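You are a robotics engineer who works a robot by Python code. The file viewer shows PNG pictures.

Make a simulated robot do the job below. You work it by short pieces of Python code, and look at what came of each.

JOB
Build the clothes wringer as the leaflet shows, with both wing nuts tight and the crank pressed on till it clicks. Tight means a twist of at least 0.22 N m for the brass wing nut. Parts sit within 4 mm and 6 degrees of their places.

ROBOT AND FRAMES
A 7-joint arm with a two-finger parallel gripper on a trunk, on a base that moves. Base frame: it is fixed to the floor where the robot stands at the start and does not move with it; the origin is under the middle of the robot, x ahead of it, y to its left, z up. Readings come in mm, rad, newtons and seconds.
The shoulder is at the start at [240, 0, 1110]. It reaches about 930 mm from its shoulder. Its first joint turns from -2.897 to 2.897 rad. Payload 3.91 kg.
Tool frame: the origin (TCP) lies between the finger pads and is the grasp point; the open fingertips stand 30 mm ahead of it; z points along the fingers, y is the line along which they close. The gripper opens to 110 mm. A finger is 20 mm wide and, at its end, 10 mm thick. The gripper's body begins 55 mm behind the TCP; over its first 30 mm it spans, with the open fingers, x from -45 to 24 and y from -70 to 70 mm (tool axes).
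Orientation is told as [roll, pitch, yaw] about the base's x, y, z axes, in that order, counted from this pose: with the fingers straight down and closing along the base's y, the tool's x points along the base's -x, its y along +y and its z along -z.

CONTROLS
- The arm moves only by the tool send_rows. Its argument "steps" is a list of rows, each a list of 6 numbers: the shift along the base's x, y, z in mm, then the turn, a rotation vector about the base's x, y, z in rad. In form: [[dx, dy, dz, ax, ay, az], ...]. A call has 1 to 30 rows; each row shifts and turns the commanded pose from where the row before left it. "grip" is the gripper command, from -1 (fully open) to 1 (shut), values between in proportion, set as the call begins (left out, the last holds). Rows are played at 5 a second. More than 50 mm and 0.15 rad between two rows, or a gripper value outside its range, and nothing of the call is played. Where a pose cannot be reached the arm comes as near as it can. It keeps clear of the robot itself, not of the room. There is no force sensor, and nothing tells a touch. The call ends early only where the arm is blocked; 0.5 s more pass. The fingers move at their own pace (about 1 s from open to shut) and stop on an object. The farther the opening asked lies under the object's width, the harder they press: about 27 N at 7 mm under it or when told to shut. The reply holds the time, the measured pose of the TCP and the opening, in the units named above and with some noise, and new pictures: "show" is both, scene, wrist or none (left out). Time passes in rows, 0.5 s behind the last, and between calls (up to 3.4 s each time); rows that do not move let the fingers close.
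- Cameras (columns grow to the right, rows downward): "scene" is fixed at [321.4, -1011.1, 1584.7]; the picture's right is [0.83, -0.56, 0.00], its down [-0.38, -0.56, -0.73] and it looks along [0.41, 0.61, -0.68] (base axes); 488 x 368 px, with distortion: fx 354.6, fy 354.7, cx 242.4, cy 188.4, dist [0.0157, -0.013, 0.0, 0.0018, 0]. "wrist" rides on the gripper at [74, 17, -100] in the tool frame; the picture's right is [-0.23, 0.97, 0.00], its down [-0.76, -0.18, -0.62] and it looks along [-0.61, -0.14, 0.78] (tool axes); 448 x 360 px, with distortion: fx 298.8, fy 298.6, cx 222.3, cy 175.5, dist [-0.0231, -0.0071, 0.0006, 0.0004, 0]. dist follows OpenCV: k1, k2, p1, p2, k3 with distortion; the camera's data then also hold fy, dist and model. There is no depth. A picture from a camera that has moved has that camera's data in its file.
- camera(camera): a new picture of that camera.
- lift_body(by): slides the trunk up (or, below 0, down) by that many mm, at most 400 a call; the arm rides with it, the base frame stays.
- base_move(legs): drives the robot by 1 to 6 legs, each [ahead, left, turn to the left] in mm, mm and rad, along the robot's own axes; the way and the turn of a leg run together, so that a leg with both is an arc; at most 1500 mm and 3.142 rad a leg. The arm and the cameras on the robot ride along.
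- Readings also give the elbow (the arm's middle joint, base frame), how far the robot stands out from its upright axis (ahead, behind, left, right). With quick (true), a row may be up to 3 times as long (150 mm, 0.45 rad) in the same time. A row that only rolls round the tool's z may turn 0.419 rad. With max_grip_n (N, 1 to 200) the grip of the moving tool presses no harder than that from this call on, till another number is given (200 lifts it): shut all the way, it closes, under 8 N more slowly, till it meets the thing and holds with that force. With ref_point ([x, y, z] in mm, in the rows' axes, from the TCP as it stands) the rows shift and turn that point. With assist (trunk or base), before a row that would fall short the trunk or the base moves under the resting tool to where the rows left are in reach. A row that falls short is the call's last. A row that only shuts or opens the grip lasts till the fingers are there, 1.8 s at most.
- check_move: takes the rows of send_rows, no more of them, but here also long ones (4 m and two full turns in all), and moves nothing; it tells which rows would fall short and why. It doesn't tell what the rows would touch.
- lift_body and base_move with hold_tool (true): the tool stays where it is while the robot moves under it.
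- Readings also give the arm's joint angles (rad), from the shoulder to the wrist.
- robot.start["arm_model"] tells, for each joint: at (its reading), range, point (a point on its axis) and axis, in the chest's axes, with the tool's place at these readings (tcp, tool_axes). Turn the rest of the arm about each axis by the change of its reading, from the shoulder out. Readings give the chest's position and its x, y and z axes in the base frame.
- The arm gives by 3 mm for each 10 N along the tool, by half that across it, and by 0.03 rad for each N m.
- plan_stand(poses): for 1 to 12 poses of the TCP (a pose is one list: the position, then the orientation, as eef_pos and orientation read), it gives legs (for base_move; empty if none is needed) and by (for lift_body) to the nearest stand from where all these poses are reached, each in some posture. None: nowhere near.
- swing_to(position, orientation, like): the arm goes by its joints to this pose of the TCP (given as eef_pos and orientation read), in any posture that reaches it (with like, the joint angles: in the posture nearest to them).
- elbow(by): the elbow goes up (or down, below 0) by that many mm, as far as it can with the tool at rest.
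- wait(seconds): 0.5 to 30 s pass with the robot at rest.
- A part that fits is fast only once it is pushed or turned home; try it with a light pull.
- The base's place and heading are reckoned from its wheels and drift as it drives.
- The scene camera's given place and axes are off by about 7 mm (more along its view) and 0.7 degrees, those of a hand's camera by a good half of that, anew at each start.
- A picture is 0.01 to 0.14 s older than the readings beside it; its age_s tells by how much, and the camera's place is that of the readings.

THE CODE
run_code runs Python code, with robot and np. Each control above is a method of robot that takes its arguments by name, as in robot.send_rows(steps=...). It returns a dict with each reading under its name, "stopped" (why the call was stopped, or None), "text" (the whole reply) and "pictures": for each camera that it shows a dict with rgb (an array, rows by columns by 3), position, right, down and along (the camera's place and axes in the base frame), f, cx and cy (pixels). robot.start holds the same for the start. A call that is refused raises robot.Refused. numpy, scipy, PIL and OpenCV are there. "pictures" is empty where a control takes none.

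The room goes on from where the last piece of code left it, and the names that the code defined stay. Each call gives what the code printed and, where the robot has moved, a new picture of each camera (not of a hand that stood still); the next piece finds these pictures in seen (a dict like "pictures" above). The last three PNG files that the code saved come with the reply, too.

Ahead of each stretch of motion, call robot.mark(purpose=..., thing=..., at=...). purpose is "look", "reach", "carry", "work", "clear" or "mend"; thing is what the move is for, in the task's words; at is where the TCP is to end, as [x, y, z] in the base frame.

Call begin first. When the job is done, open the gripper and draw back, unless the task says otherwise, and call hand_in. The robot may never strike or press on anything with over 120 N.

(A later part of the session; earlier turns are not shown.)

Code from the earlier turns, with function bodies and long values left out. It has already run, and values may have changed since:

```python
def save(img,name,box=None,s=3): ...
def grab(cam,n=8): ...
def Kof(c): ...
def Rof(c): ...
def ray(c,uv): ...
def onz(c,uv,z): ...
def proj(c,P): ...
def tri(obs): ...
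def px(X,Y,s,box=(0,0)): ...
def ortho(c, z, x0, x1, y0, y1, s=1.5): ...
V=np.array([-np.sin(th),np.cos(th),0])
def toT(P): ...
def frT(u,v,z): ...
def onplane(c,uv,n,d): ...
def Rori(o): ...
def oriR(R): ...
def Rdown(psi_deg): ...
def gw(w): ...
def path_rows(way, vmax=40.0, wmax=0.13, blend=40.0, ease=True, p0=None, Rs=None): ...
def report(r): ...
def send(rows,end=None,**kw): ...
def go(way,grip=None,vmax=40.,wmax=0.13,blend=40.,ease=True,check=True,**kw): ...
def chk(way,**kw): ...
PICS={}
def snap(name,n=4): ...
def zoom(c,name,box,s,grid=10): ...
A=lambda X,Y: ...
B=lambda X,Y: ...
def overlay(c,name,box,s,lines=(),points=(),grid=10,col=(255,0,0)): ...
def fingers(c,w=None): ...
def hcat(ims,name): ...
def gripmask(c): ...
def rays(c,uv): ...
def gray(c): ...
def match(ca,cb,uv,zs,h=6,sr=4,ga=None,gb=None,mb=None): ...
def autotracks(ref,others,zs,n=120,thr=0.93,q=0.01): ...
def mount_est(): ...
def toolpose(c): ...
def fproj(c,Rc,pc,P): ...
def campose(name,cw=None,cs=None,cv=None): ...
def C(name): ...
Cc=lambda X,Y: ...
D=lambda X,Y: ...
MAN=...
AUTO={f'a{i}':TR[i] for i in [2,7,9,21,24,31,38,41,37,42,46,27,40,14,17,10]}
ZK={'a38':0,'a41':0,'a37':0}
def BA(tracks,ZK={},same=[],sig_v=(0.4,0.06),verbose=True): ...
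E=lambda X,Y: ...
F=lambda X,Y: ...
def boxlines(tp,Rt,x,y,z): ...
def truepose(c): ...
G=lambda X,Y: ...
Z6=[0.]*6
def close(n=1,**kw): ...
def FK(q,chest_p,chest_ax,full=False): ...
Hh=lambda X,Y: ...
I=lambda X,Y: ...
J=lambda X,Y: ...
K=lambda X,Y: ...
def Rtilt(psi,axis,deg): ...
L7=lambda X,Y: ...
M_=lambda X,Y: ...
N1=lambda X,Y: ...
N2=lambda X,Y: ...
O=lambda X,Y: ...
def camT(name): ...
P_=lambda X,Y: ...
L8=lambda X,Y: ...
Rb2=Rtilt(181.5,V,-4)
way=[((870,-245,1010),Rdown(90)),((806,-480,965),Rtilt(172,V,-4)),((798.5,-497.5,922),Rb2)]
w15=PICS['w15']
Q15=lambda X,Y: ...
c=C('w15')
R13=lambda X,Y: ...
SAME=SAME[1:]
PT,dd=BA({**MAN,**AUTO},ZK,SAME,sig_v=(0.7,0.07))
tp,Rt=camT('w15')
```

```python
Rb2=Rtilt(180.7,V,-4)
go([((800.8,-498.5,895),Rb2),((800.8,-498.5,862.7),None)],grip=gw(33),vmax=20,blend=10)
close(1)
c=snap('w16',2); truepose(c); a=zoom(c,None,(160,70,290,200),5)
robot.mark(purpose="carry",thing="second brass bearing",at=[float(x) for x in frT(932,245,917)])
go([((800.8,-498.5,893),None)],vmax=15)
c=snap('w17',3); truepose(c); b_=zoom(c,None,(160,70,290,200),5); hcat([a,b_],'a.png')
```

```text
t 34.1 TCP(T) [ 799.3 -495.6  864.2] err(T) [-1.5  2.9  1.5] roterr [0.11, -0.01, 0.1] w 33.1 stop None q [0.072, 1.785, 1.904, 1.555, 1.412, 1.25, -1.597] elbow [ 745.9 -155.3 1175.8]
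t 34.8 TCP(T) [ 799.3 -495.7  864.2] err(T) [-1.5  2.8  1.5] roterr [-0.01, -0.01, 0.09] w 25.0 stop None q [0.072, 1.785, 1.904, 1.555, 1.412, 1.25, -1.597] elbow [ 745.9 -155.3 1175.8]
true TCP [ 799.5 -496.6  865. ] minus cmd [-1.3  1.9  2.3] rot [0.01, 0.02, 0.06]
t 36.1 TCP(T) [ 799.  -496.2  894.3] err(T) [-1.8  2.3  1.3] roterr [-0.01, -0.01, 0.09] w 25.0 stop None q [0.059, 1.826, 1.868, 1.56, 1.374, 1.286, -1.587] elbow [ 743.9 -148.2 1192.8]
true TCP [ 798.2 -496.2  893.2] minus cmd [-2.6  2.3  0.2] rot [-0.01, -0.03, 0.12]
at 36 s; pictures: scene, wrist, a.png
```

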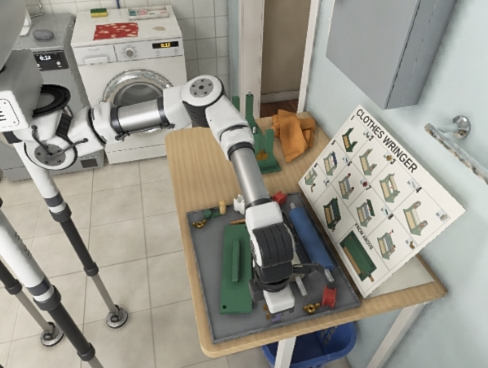

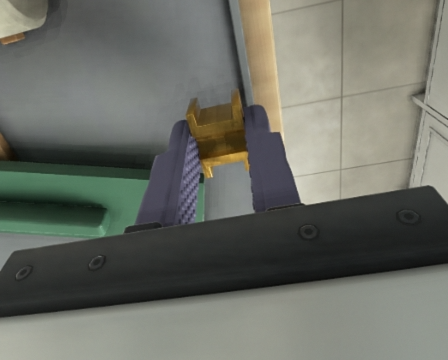

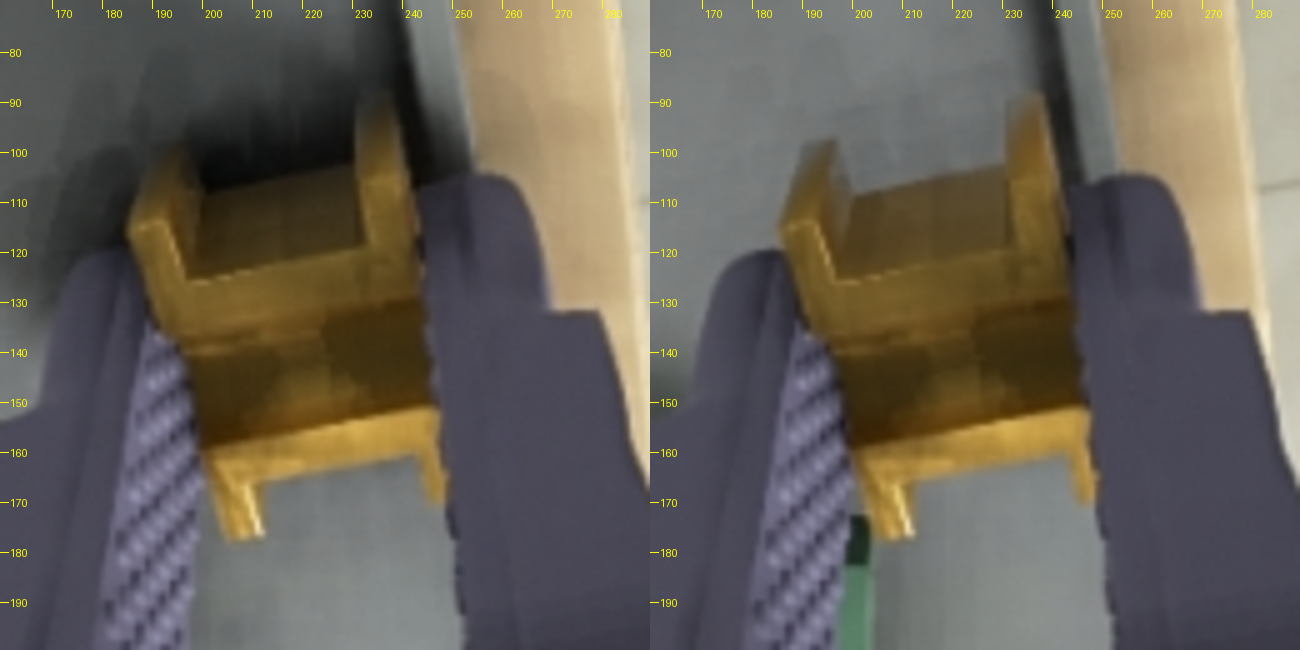

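```python
Rb2=Rtilt(180,V,-4)
way=[((803,-470,945),None),((880,0,1055),Rb2),((930,225,1048),None),((933.4,247.5,1026),None)]
chk(way)
go(way,blend=50,vmax=42)
c=snap('w18'); truepose(c); zoom(c,'a.png',(160,10,280,150),7)
```

```text
22 every row is in reach
t 40.7 TCP(T) [ 932.4  248.6 1025.7] err(T) [-1.   1.1 -0.3] roterr [-0.29, -0.07, 0.26] w 25.0 stop None q [-1.197, 1.78, 1.534, 1.196, 1.386, 1.609, -0.024] elbow [ 559.7  221.  1186.3]
true TCP [ 931.7  248.9 1026.9] minus cmd [-1.7  1.4  0.9] rot [-0.24, -0.03, 0.17]
at 41 s; pictures: scene, wrist, a.png
```

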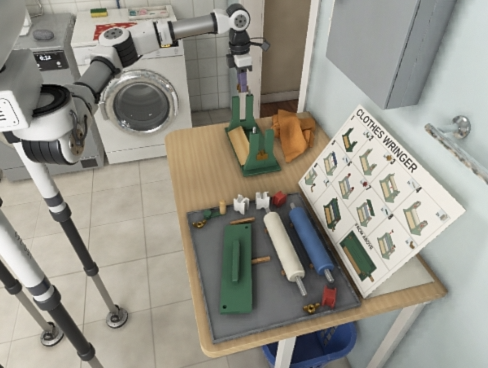

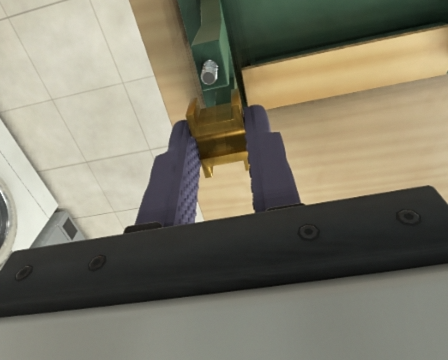

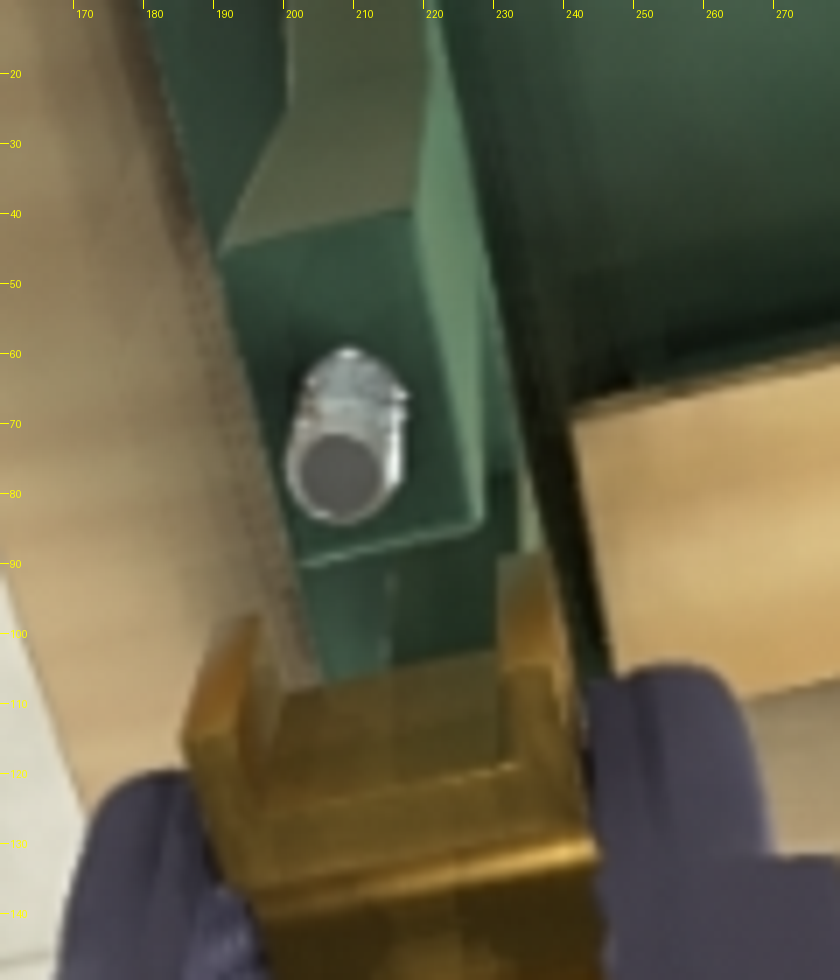

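```python
T18=lambda X,Y:px(X,Y,7,(160,10)); T14=lambda X,Y:px(X,Y,7,(160,20))
def relpost(name,pix,z=968.7):
    c=C(name); tp,Rt=camT(name); Q=np.array([toT(onz(c,q,z)) for q in pix]); return Q[:,:2],Q[:,:2].mean(0)-toT(tp)[:2],toT(tp)
print(relpost('w14',[T14(*q) for q in [(232,178),(424,133),(492,444),(307,485)]]))
print(relpost('w11',[P_(*q) for q in [(248,272),(497,218),(584,618),(350,663)]]))
print(relpost('w18',[T18(*q) for q in [(217,253),(414,208),(484,527),(296,570)]]))
print(toT(onz(C('w18'),T18(339,475),988.3)))
```

```text
(array([[896.1,  13.4],
       [896.2,  28.7],
       [921. ,  28.9],
       [921. ,  12.9]]), array([-27.7,  -0. ]), array([ 936.3,   21. , 1030.8]))
(array([[896.1,  12.5],
       [896.4,  27.6],
       [921.2,  27.7],
       [920.8,  12.3]]), array([-28.3,   1.6]), array([ 936.9,   18.5, 1005.4]))
(array([[972.2, 257.1],
       [972. , 241.7],
       [947.1, 241.6],
       [946.9, 257.6]]), array([27.9,  0.6]), array([ 931.7,  248.9, 1026.9]))
[959.2 249.7 988.3]
at 41 s; pictures: none, as the robot has not moved
```

```python
def zrows(dxy,dzs):
    rows=[]
    for i,dz in enumerate(dzs):
        d=frT(*(dxy if i==0 else (0,0)),dz); rows.append([float(x) for x in d]+[0.,0.,0.])
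    return rows
send(zrows((-0.1,0.9),[-10,-10,-5,-5,-6]))
c=snap('w19',2); truepose(c); zoom(c,'a.png',(160,20,280,190),6)
```

```text
t 42.1 TCP(T) [932.2 250.  991.7] err(T) [-1.1  1.6  1.7] roterr [-0.17, -0.18, 0.32] w 25.0 stop None q [-1.21, 1.735, 1.564, 1.225, 1.417, 1.559, -0.035] elbow [ 558.8  228.3 1166.8]
true TCP [934.5 250.9 993. ] minus cmd [1.2 2.5 3. ] rot [-0.26, -0.21, 0.25]
at 42 s; pictures: scene, wrist, a.png
```

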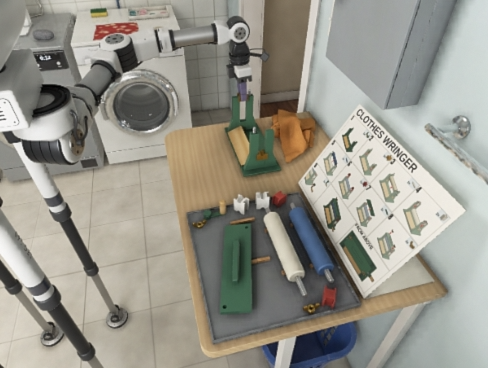

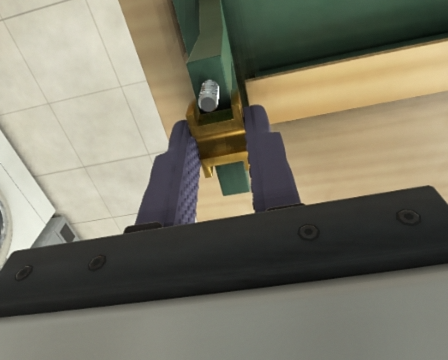

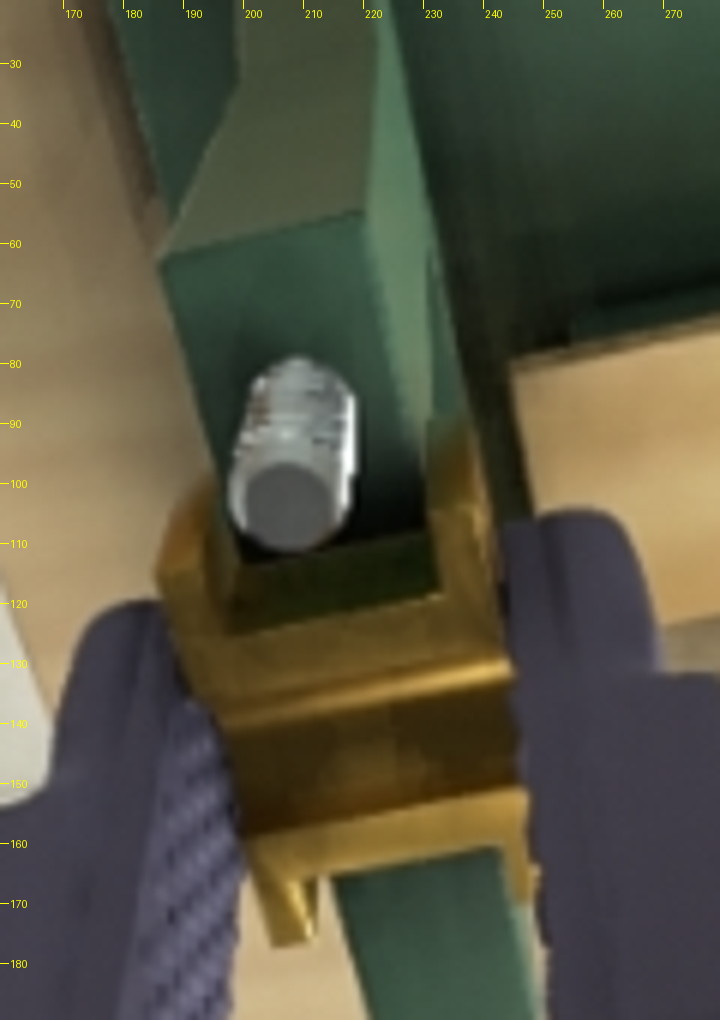

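```python
go([((933.3,248.4,916.5),None)],vmax=18)
c=snap('w20',2)
robot.mark(purpose="clear",thing="second brass bearing",at=[float(x) for x in frT(933,248,1030)])
send([Z6],grip=gw(34))
go([((933.3,248.4,1030),None)],vmax=35)
c=snap('w21',2); a=zoom(c,None,(160,20,280,150),6)
S=grab('scene',6);S.pop('all');PICS['s21']=S; hcat([a,zoom(S,None,(218,85,290,180),8)],'a.png')
def cyl(p0,p1,r,n=16):
    p0=np.array(p0,float);p1=np.array(p1,float);a=(p1-p0)/np.linalg.norm(p1-p0);e=np.cross(a,[0,0,1] if abs(a[2])<0.9 else [1,0,0]);e/=np.linalg.norm(e);f=np.cross(a,e)
    t=np.linspace(0,2*np.pi,n+1);ring=r*(np.outer(np.cos(t),e)+np.outer(np.sin(t),f));return [p0+ring,p1+ring]
def cylsil(c,p0,p1,r):
    p0=np.array(p0,float);p1=np.array(p1,float);a=(p1-p0)/np.linalg.norm(p1-p0);d=c['position']-p0;d-=a*(d@a);D=np.linalg.norm(d);d/=D;e=np.cross(a,d);k=r/D
    return cyl(p0,p1,r)+[[p0+r*(k*d+s*np.sqrt(1-k*k)*e),p1+r*(k*d+s*np.sqrt(1-k*k)*e)] for s in(-1,1)]
def roller(c,u0,u1,z,v0,v1,r,l0,l1):
    f=lambda v:frT(u0+(u1-u0)*(v-v0)/(v1-v0),v,z)
    return cylsil(c,f(v0),f(v1),r)+cylsil(c,f(v0-l0),f(v0),6)+cylsil(c,f(v1),f(v1+l1),6)
pw=(888,888,850,-421,-213,21,55,31); pb=(966,966,850,-421,-213,21,31,31)
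for n,box,s,fn in [('w6',(0,50,200,200),6,'b.png'),('S0',(255,195,345,305),9,'c.png')]:
    c=C(n); overlay(c,fn,box,s,roller(c,*pw)+roller(c,*pb))
```

```text
t 43.7 TCP(T) [932.4 250.3 918.3] err(T) [-0.9  1.9  1.8] roterr [-0.17, -0.18, 0.21] w 25.0 stop None q [-1.216, 1.641, 1.635, 1.257, 1.484, 1.459, -0.049] elbow [ 559.   233.8 1133.8]
t 44.5 TCP(T) [931.5 250.1 916.3] err(T) [-1.8  1.7 -0.2] roterr [-0.17, -0.18, 0.21] w 34.0 stop None q [-1.218, 1.641, 1.635, 1.26, 1.484, 1.459, -0.049] elbow [ 557.   234.2 1134.7]
t 46.0 TCP(T) [ 933.   249.4 1032.7] err(T) [-0.3  1.   2.7] roterr [-0.17, -0.18, 0.21] w 34.0 stop None q [-1.194, 1.789, 1.536, 1.185, 1.377, 1.611, -0.016] elbow [ 559.2  218.4 1189.6]
at 46 s; pictures: scene, wrist, a.png, b.png, c.png
```

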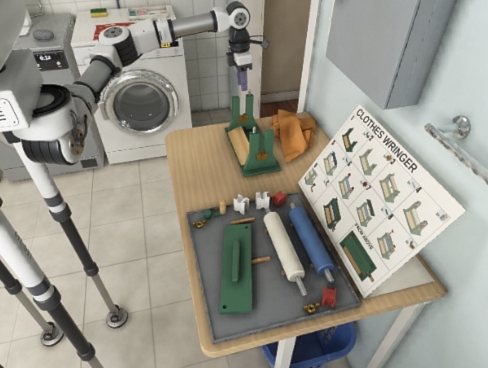

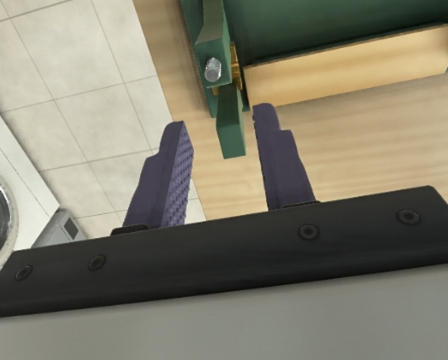

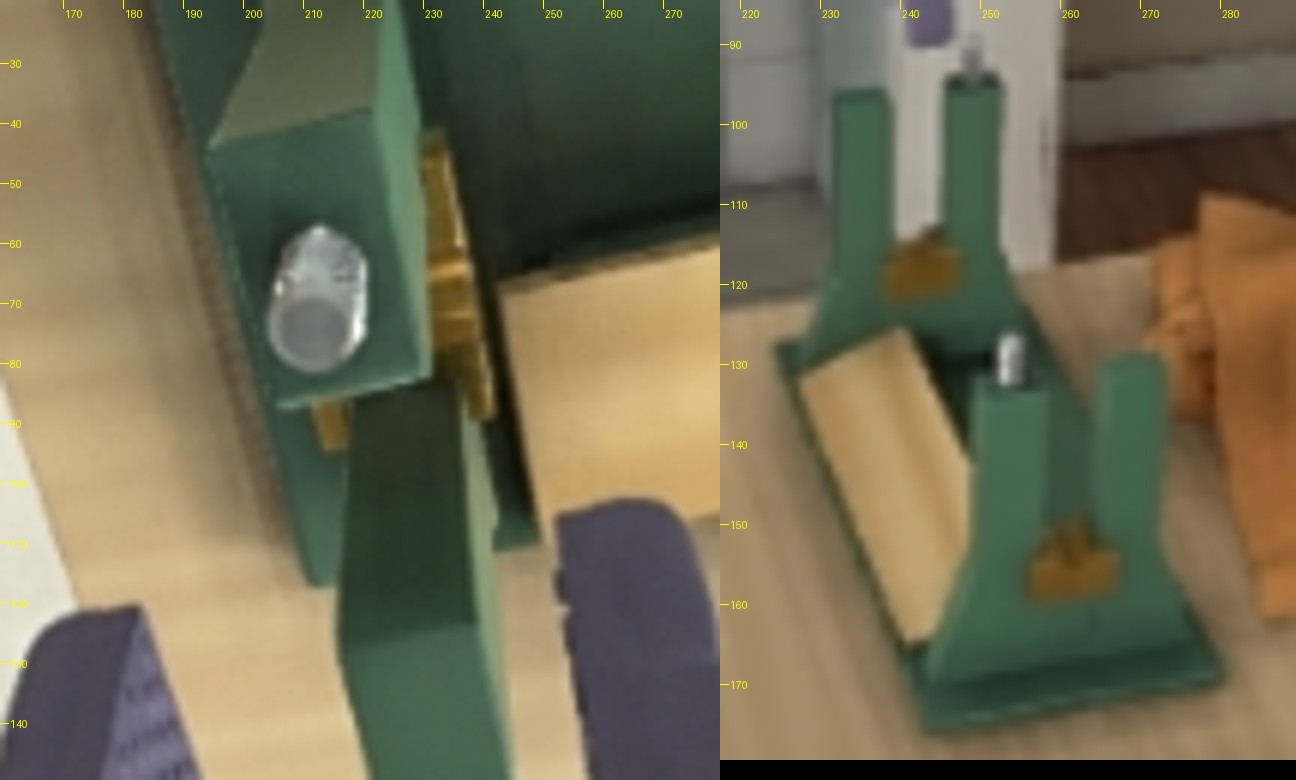

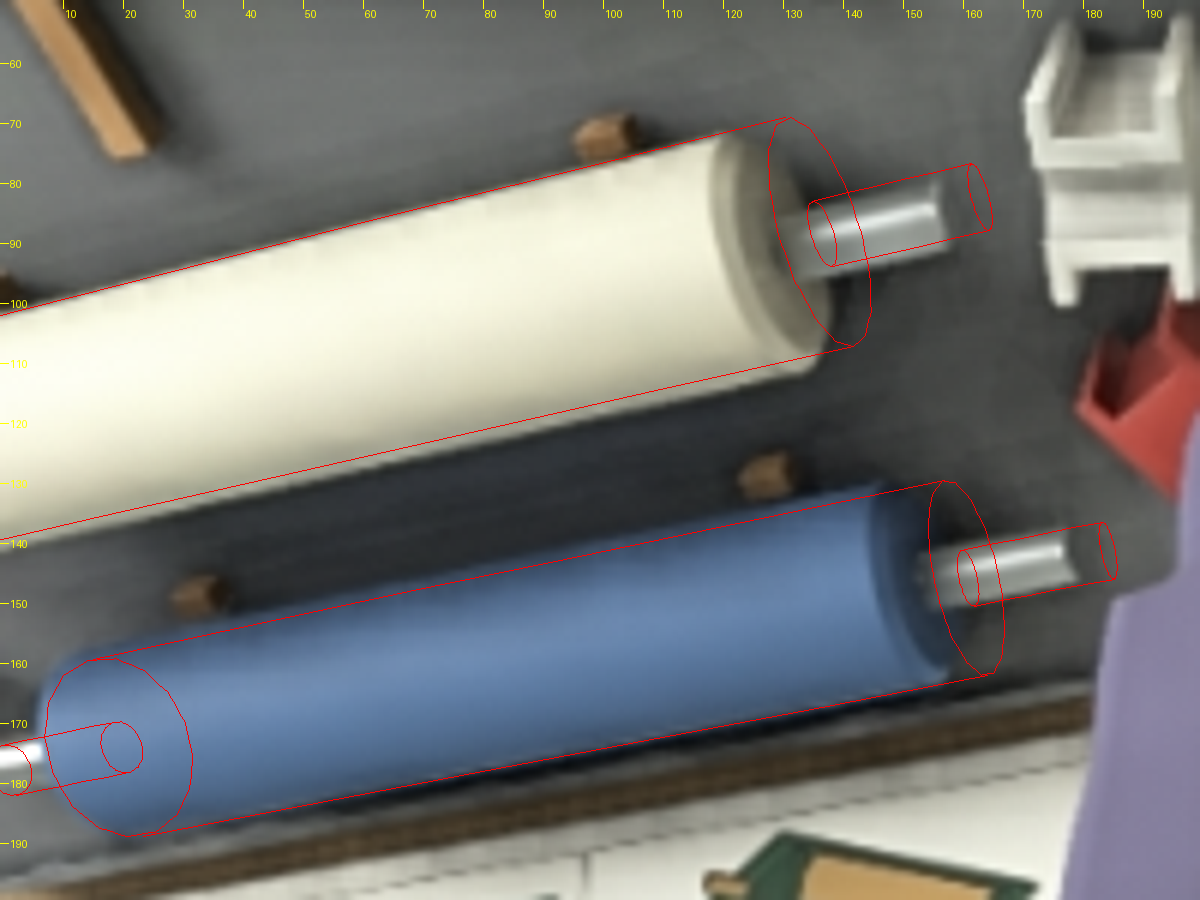

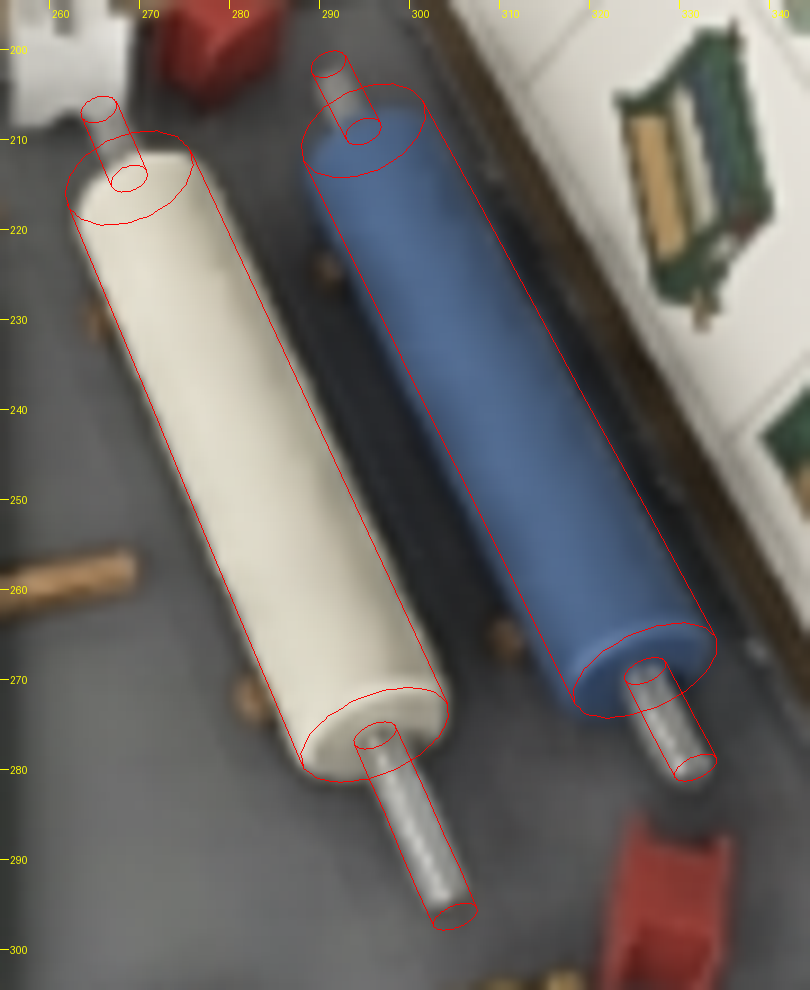

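```python
pw=(888.7,888.7,851.4,-421,-221,22,50,30); pb=(965,965,851.4,-421,-221,22,30,30)
for n,box,s,fn in [('w6',(0,50,200,200),6,'b.png'),('S0',(255,195,345,305),9,'c.png')]:
    c=C(n); overlay(c,fn,box,s,roller(c,*pw)+roller(c,*pb))
c=C('w15'); a=overlay(c,None,(0,0,130,150),5,roller(c,*pw)); c=C('w10'); hcat([a,overlay(c,None,(0,40,100,170),6,roller(c,*pw)+roller(c,*pb))],'a.png')
print('stick2 end',[toT(onz(C('w6'),I(*q),836)) for q in [(92,382),(128,376)]])
print('board',toT(tri([(C('w10'),M_(572,292)),(C('w11'),P_(645,255)),(C('w13'),R13(527,323)),(C('S0'),E(0,0))][:3])[0]), toT(tri([(C('w18'),T18(570,418)),(C('S0'),E(250,448))])[0]))
```

```text
stick2 end [array([ 846.9, -346. ,  836. ]), array([ 847.7, -336.9,  836. ])]
board [925.3  34.9 852.8] [923.6 234.6 856.7]
at 46 s; pictures: b.png, c.png, a.png
```

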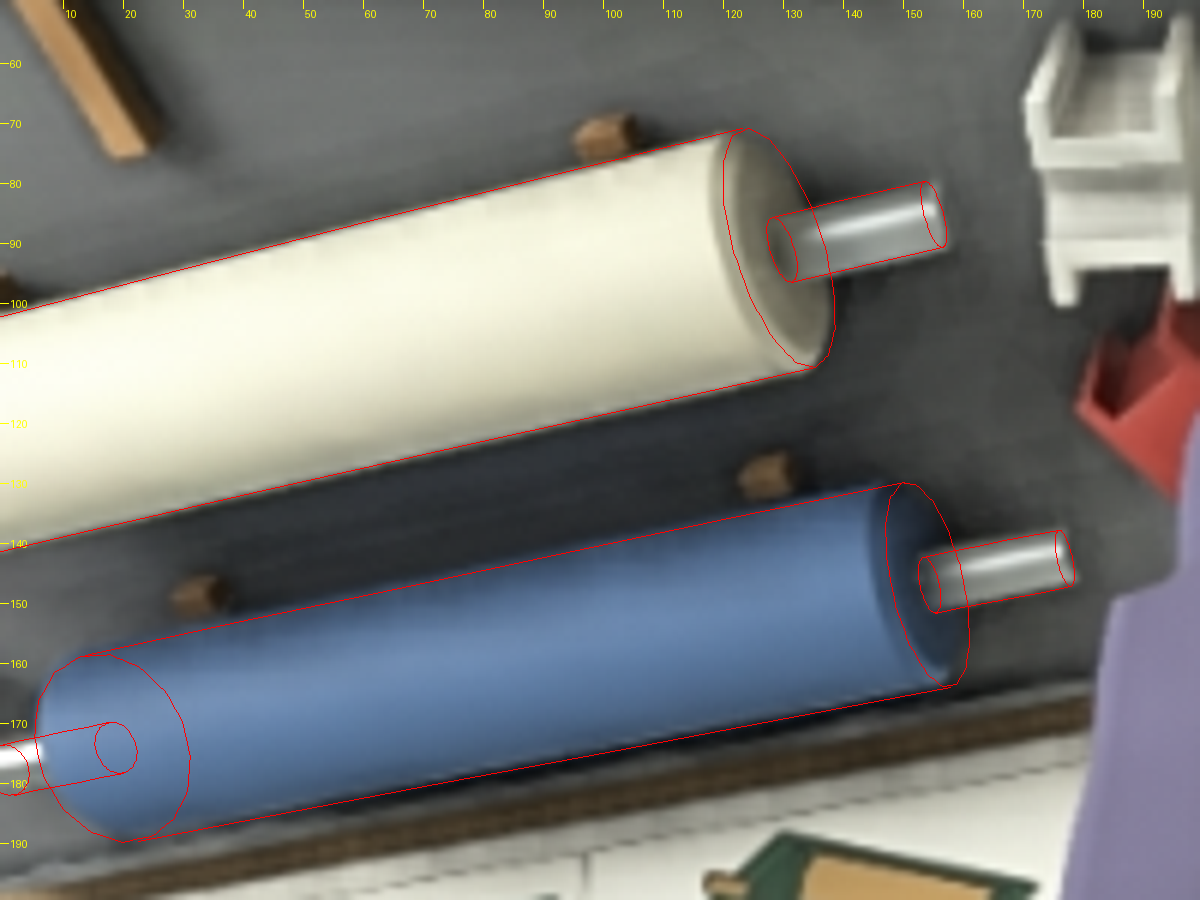

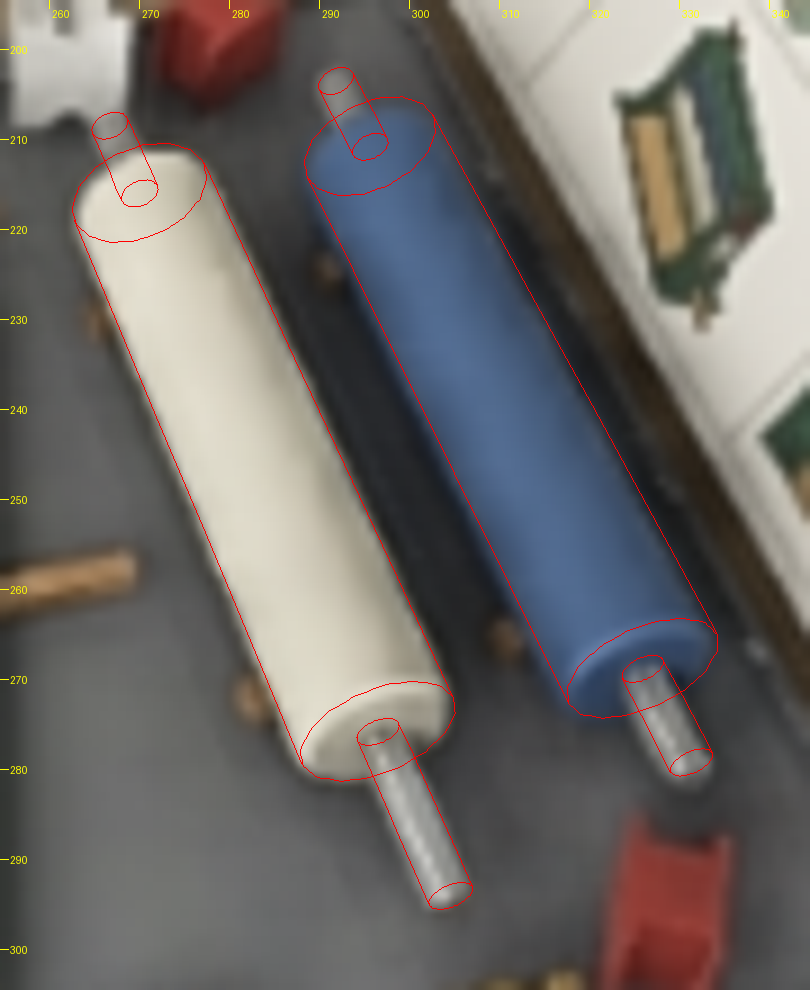

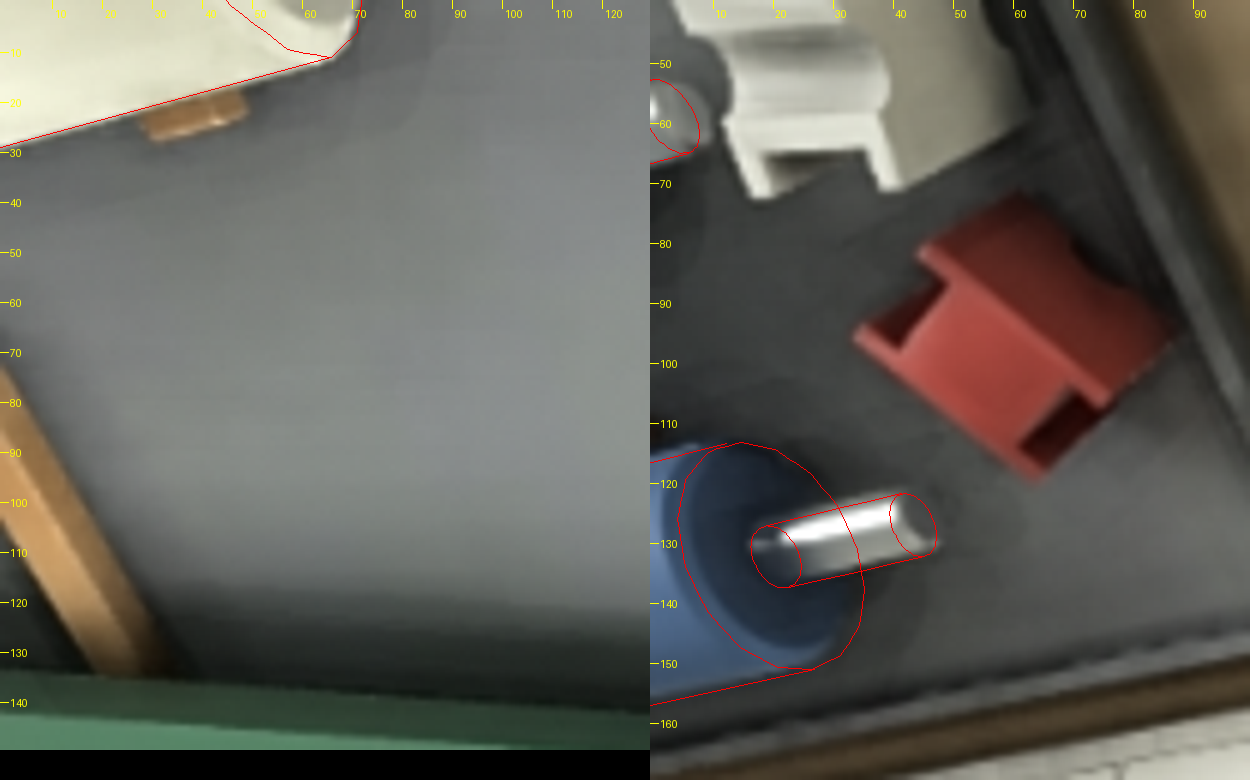

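```python
OFF=np.array([-1.3,1.8,1.2])
def cm(u,v,z): return tuple(np.array([u,v,z])-OFF)
robot.mark(purpose="reach",thing="white roller",at=[float(x) for x in frT(888.7,-323,864)])
way=[((905,-20,1040),Rdown(130)),(cm(888.7,-323,965),Rdown(90)),(cm(888.7,-323,910),None)]
chk(way)
go(way,grip=gw(56),blend=50,vmax=42,wmax=0.145)
c=snap('w22'); truepose(c); c=C('w22'); overlay(c,'a.png',(100,0,400,220),4,roller(c,*pw)+roller(c,*pb))
```

```text
17 every row is in reach
t 49.8 TCP(T) [ 888.4 -322.4  911.2] err(T) [-1.6  2.4  2.4] roterr [-0.06, 0.29, -0.08] w 55.9 stop None q [-0.382, 1.665, 1.644, 1.63, 1.475, 1.494, 0.323] elbow [ 744.2    6.3 1141.7]
true TCP [ 888.2 -323.5  910.8] minus cmd [-1.8  1.3  2. ] rot [-0.01, 0.27, -0.11]
at 50 s; pictures: scene, wrist, a.png
```

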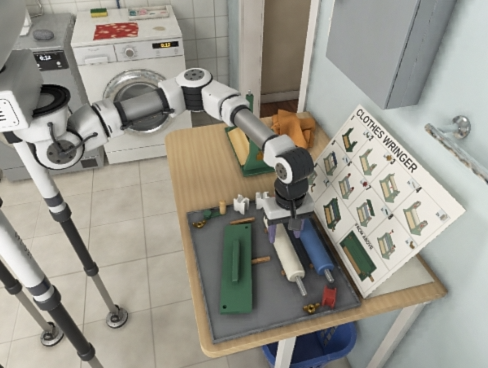

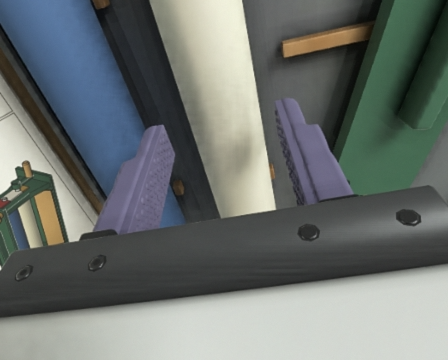

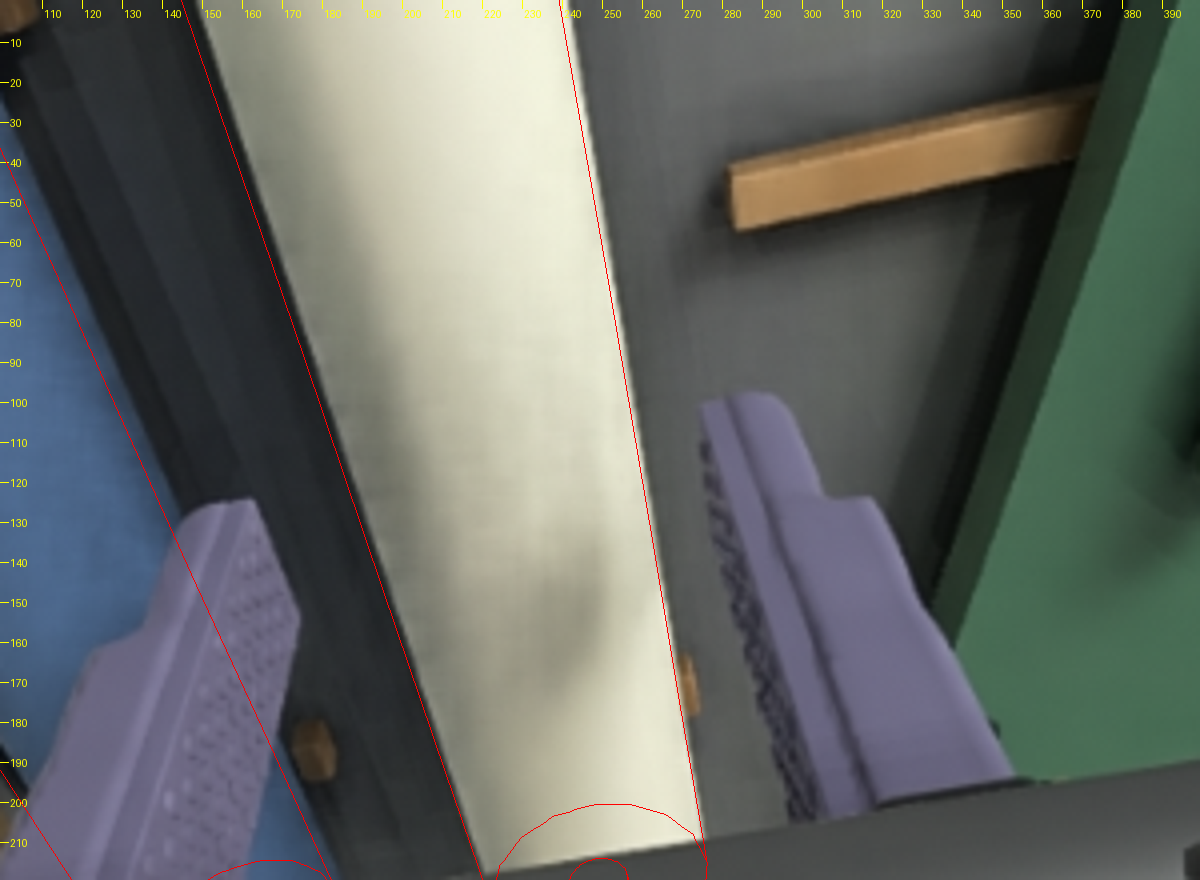

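```python
go([(cm(888.3,-323,864),None)],vmax=20)
close(1)
c=snap('w23',2); truepose(c)
robot.mark(purpose="carry",thing="white roller",at=[float(x) for x in frT(934.4,132.6,903)])
go([(cm(888.3,-323,900),None)],vmax=15)
c=snap('w24',2); truepose(c); hcat([zoom(PICS['w23'],None,(110,0,330,220),3),zoom(c,None,(110,0,330,220),3)],'a.png')
S=grab('scene',4);S.pop('all');PICS['s24']=S; c=C('s24'); p=list(pw);p[2]+=36; overlay(c,'b.png',(255,185,345,305),8,roller(c,*p))
```

```text
t 51.0 TCP(T) [ 888.2 -322.9  864.2] err(T) [-1.4  1.9  1.4] roterr [-0.06, 0.29, -0.08] w 55.9 stop None q [-0.377, 1.607, 1.707, 1.628, 1.536, 1.433, 0.316] elbow [ 743.5    5.5 1118.9]
t 52.1 TCP(T) [ 888.7 -323.   864.4] err(T) [-0.9  1.8  1.6] roterr [-0.06, 0.17, -0.08] w 43.4 stop None q [-0.377, 1.607, 1.707, 1.627, 1.538, 1.433, 0.316] elbow [ 743.5    5.5 1118.9]
true TCP [ 887.1 -323.9  865.2] minus cmd [-2.5  0.9  2.4] rot [-0.11, 0.24, 0.09]
t 53.4 TCP(T) [ 888.6 -323.1  899.4] err(T) [-1.   1.7  0.6] roterr [-0.06, 0.29, -0.08] w 43.4 stop None q [-0.384, 1.655, 1.66, 1.634, 1.487, 1.477, 0.319] elbow [ 742.7    7.7 1134.8]
true TCP [ 888.2 -322.6  900.3] minus cmd [-1.4  2.2  1.5] rot [-0.12, 0.2, 0.06]
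at 53 s; pictures: scene, wrist, a.png, b.png
```

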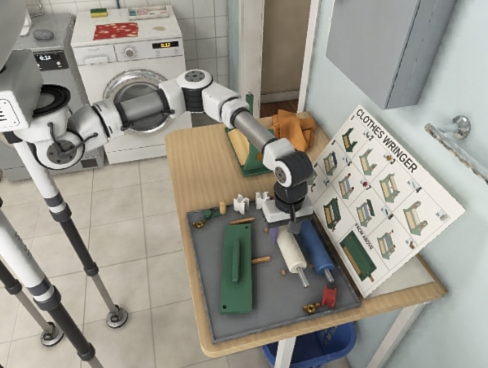

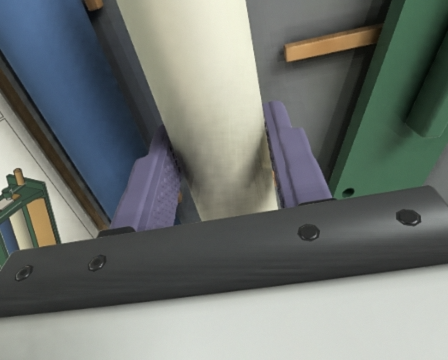

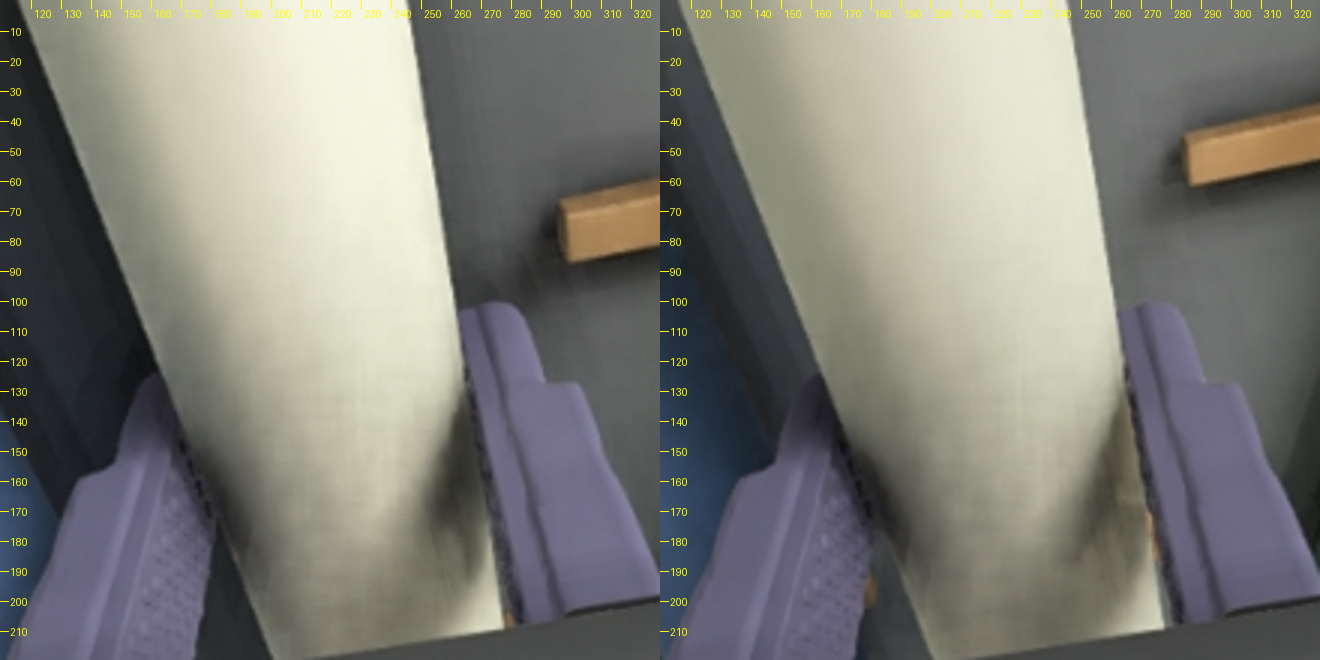

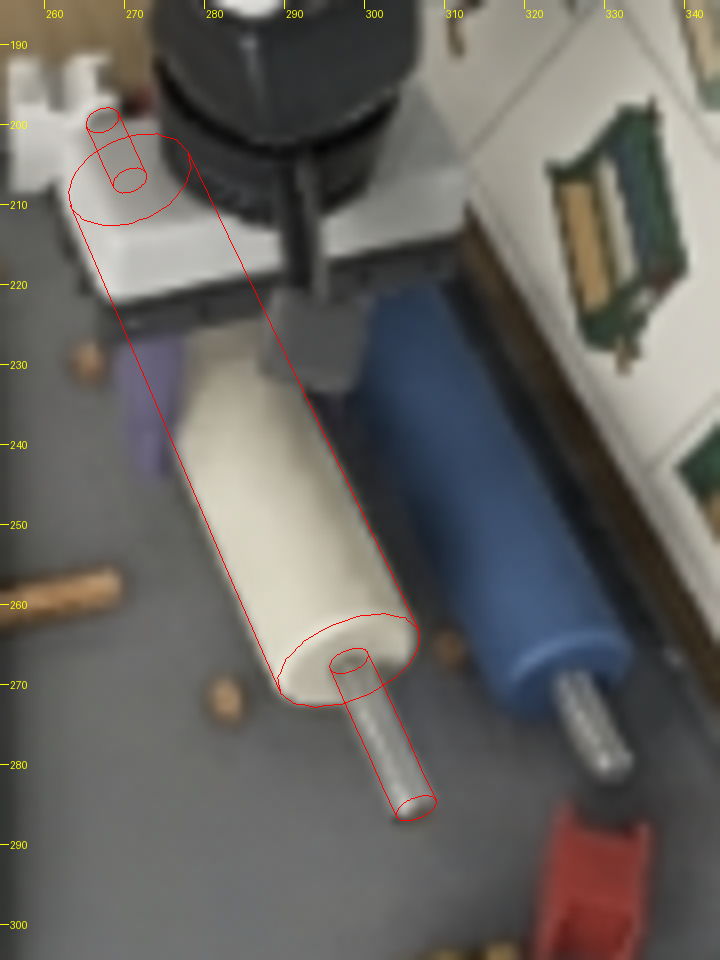

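```python
way=[(cm(895,-305,975),None),(cm(925,-170,1052),None),(cm(934.3,132.7,1052),None),(cm(934.3,132.7,1003),None)]
go(way,blend=45,vmax=36)
c=snap('w25',2); truepose(c); tp,_=toolpose(c); t=toT(tp)
S=grab('scene',4);S.pop('all');PICS['s25']=S; c=C('s25'); p=(934.3,934.3,1003-12.8,34.7,234.7,22,50,30); overlay(c,'b.png',(218,65,300,180),9,roller(c,*p))
c=C('w25'); overlay(c,'a.png',(0,0,448,240),3,roller(c,*p))
```

```text
t 57.5 TCP(T) [ 934.2  130.7 1002.6] err(T) [-1.4 -0.2  0.8] roterr [-0.06, 0.17, -0.08] w 43.4 stop None q [-1.121, 1.705, 1.471, 1.419, 1.449, 1.691, 1.248] elbow [ 586.6  213.1 1163.1]
true TCP [ 935.8  132.8 1003.8] minus cmd [0.2 1.9 2. ] rot [-0.08, 0.26, -0.0]
at 58 s; pictures: scene, wrist, b.png, a.png
```

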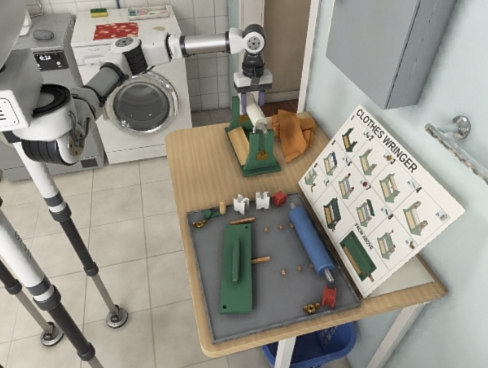

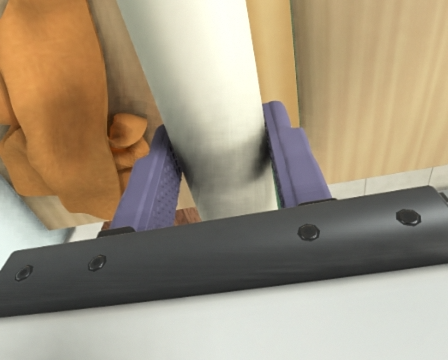

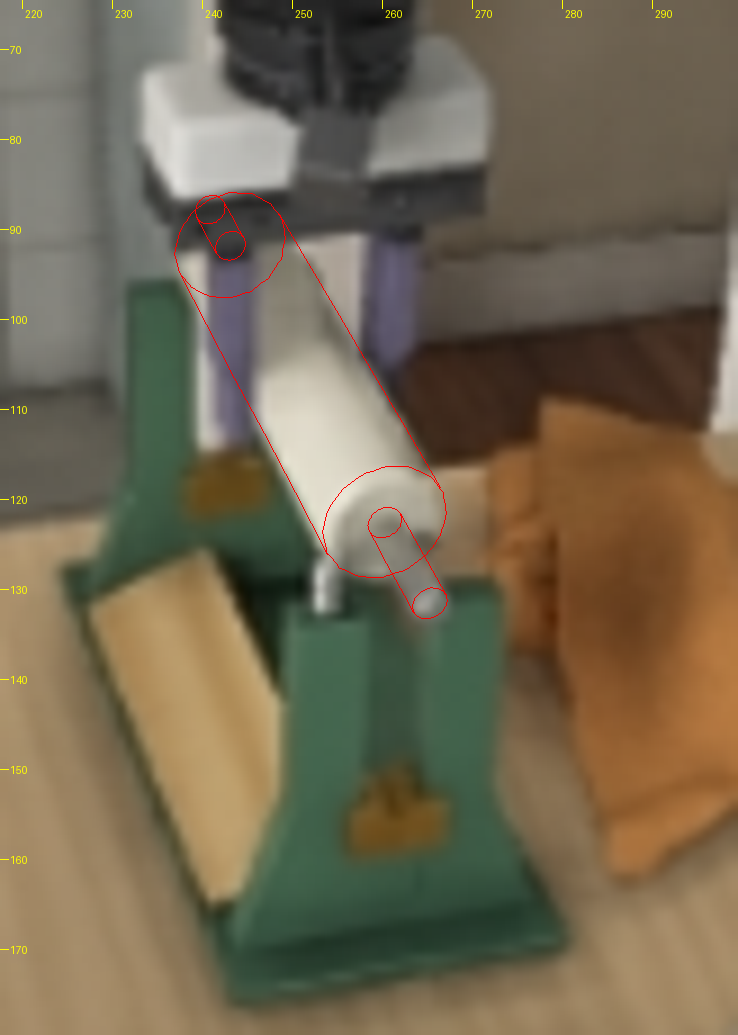

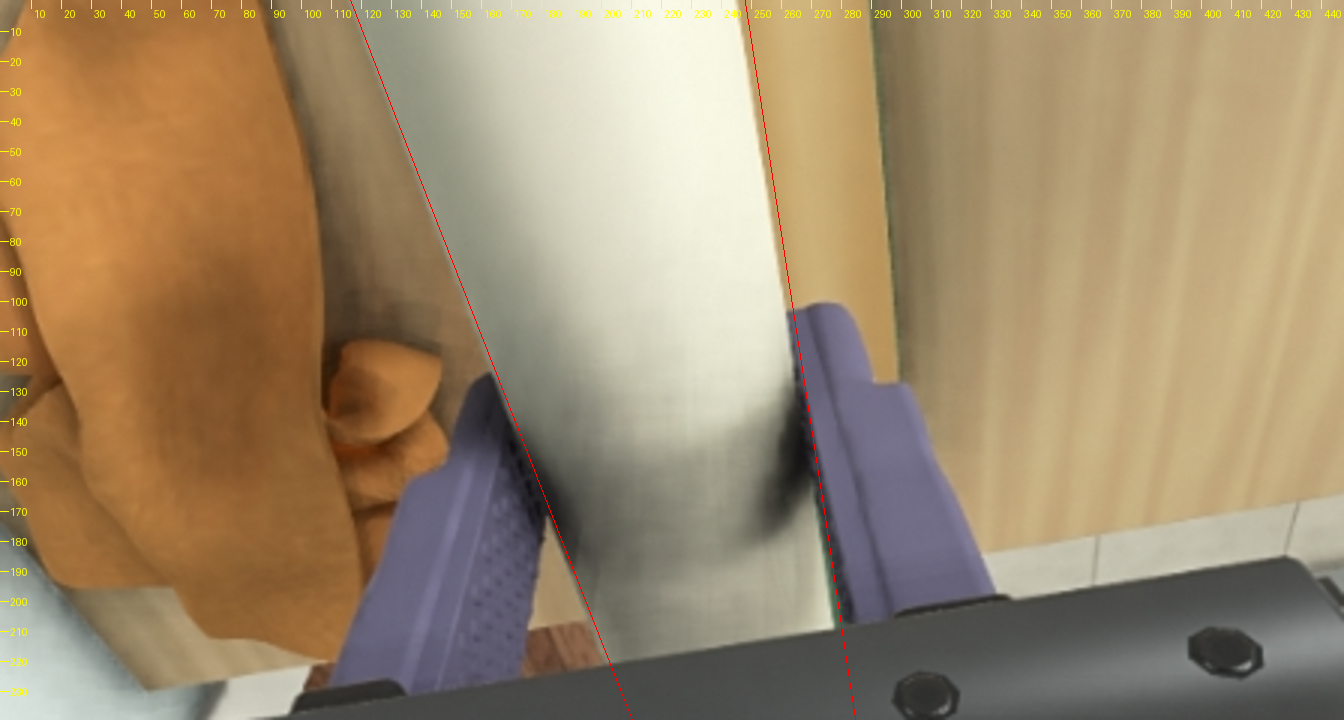

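```python
def edge_x(c,y,x0,x1):
    g=c['rgb'][y-1:y+2].astype(float).mean(0); gx=np.linalg.norm(g[2:]-g[:-2],axis=1); seg=gx[x0-1:x1-1]; i=np.argmax(seg); j=np.arange(max(i-2,0),min(i+3,len(seg))); return x0+(seg[j]**2*j).sum()/(seg[j]**2).sum()
for n in ['w23','w24','w25']:
    c=PICS[n]; print(n,[ (round(edge_x(c,y,int(116+y*0.385)-5,int(116+y*0.385)+6),1),round(edge_x(c,y,int(246+y*0.15)-5,int(246+y*0.15)+6),1)) for y in (4,30,60,90)])
c=C('s25'); tp=frT(934.5,132.5,1003); Rt=Rdown(90)
cc=dict(tcp=tp,Rt=Rt,w=43.4)
hcat([zoom(c,None,(235,85,280,145),14),overlay(c,None,(235,85,280,145),14,roller(c,*p)+fingers(cc),[PT['stud1'],PT['n_tL'],PT['n_tR'],PT['n_tLi']])],'a.png')
```

```text
w23 [(np.float64(117.1), np.float64(245.7)), (np.float64(127.1), np.float64(249.9)), (np.float64(138.7), np.float64(254.7)), (np.float64(150.2), np.float64(259.3))]
w24 [(np.float64(117.1), np.float64(245.7)), (np.float64(127.1), np.float64(249.9)), (np.float64(138.8), np.float64(254.6)), (np.float64(150.2), np.float64(259.3))]
w25 [(np.float64(117.2), np.float64(245.6)), (np.float64(127.3), np.float64(249.9)), (np.float64(138.8), np.float64(254.6)), (np.float64(150.1), np.float64(259.2))]
at 58 s; pictures: a.png
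```

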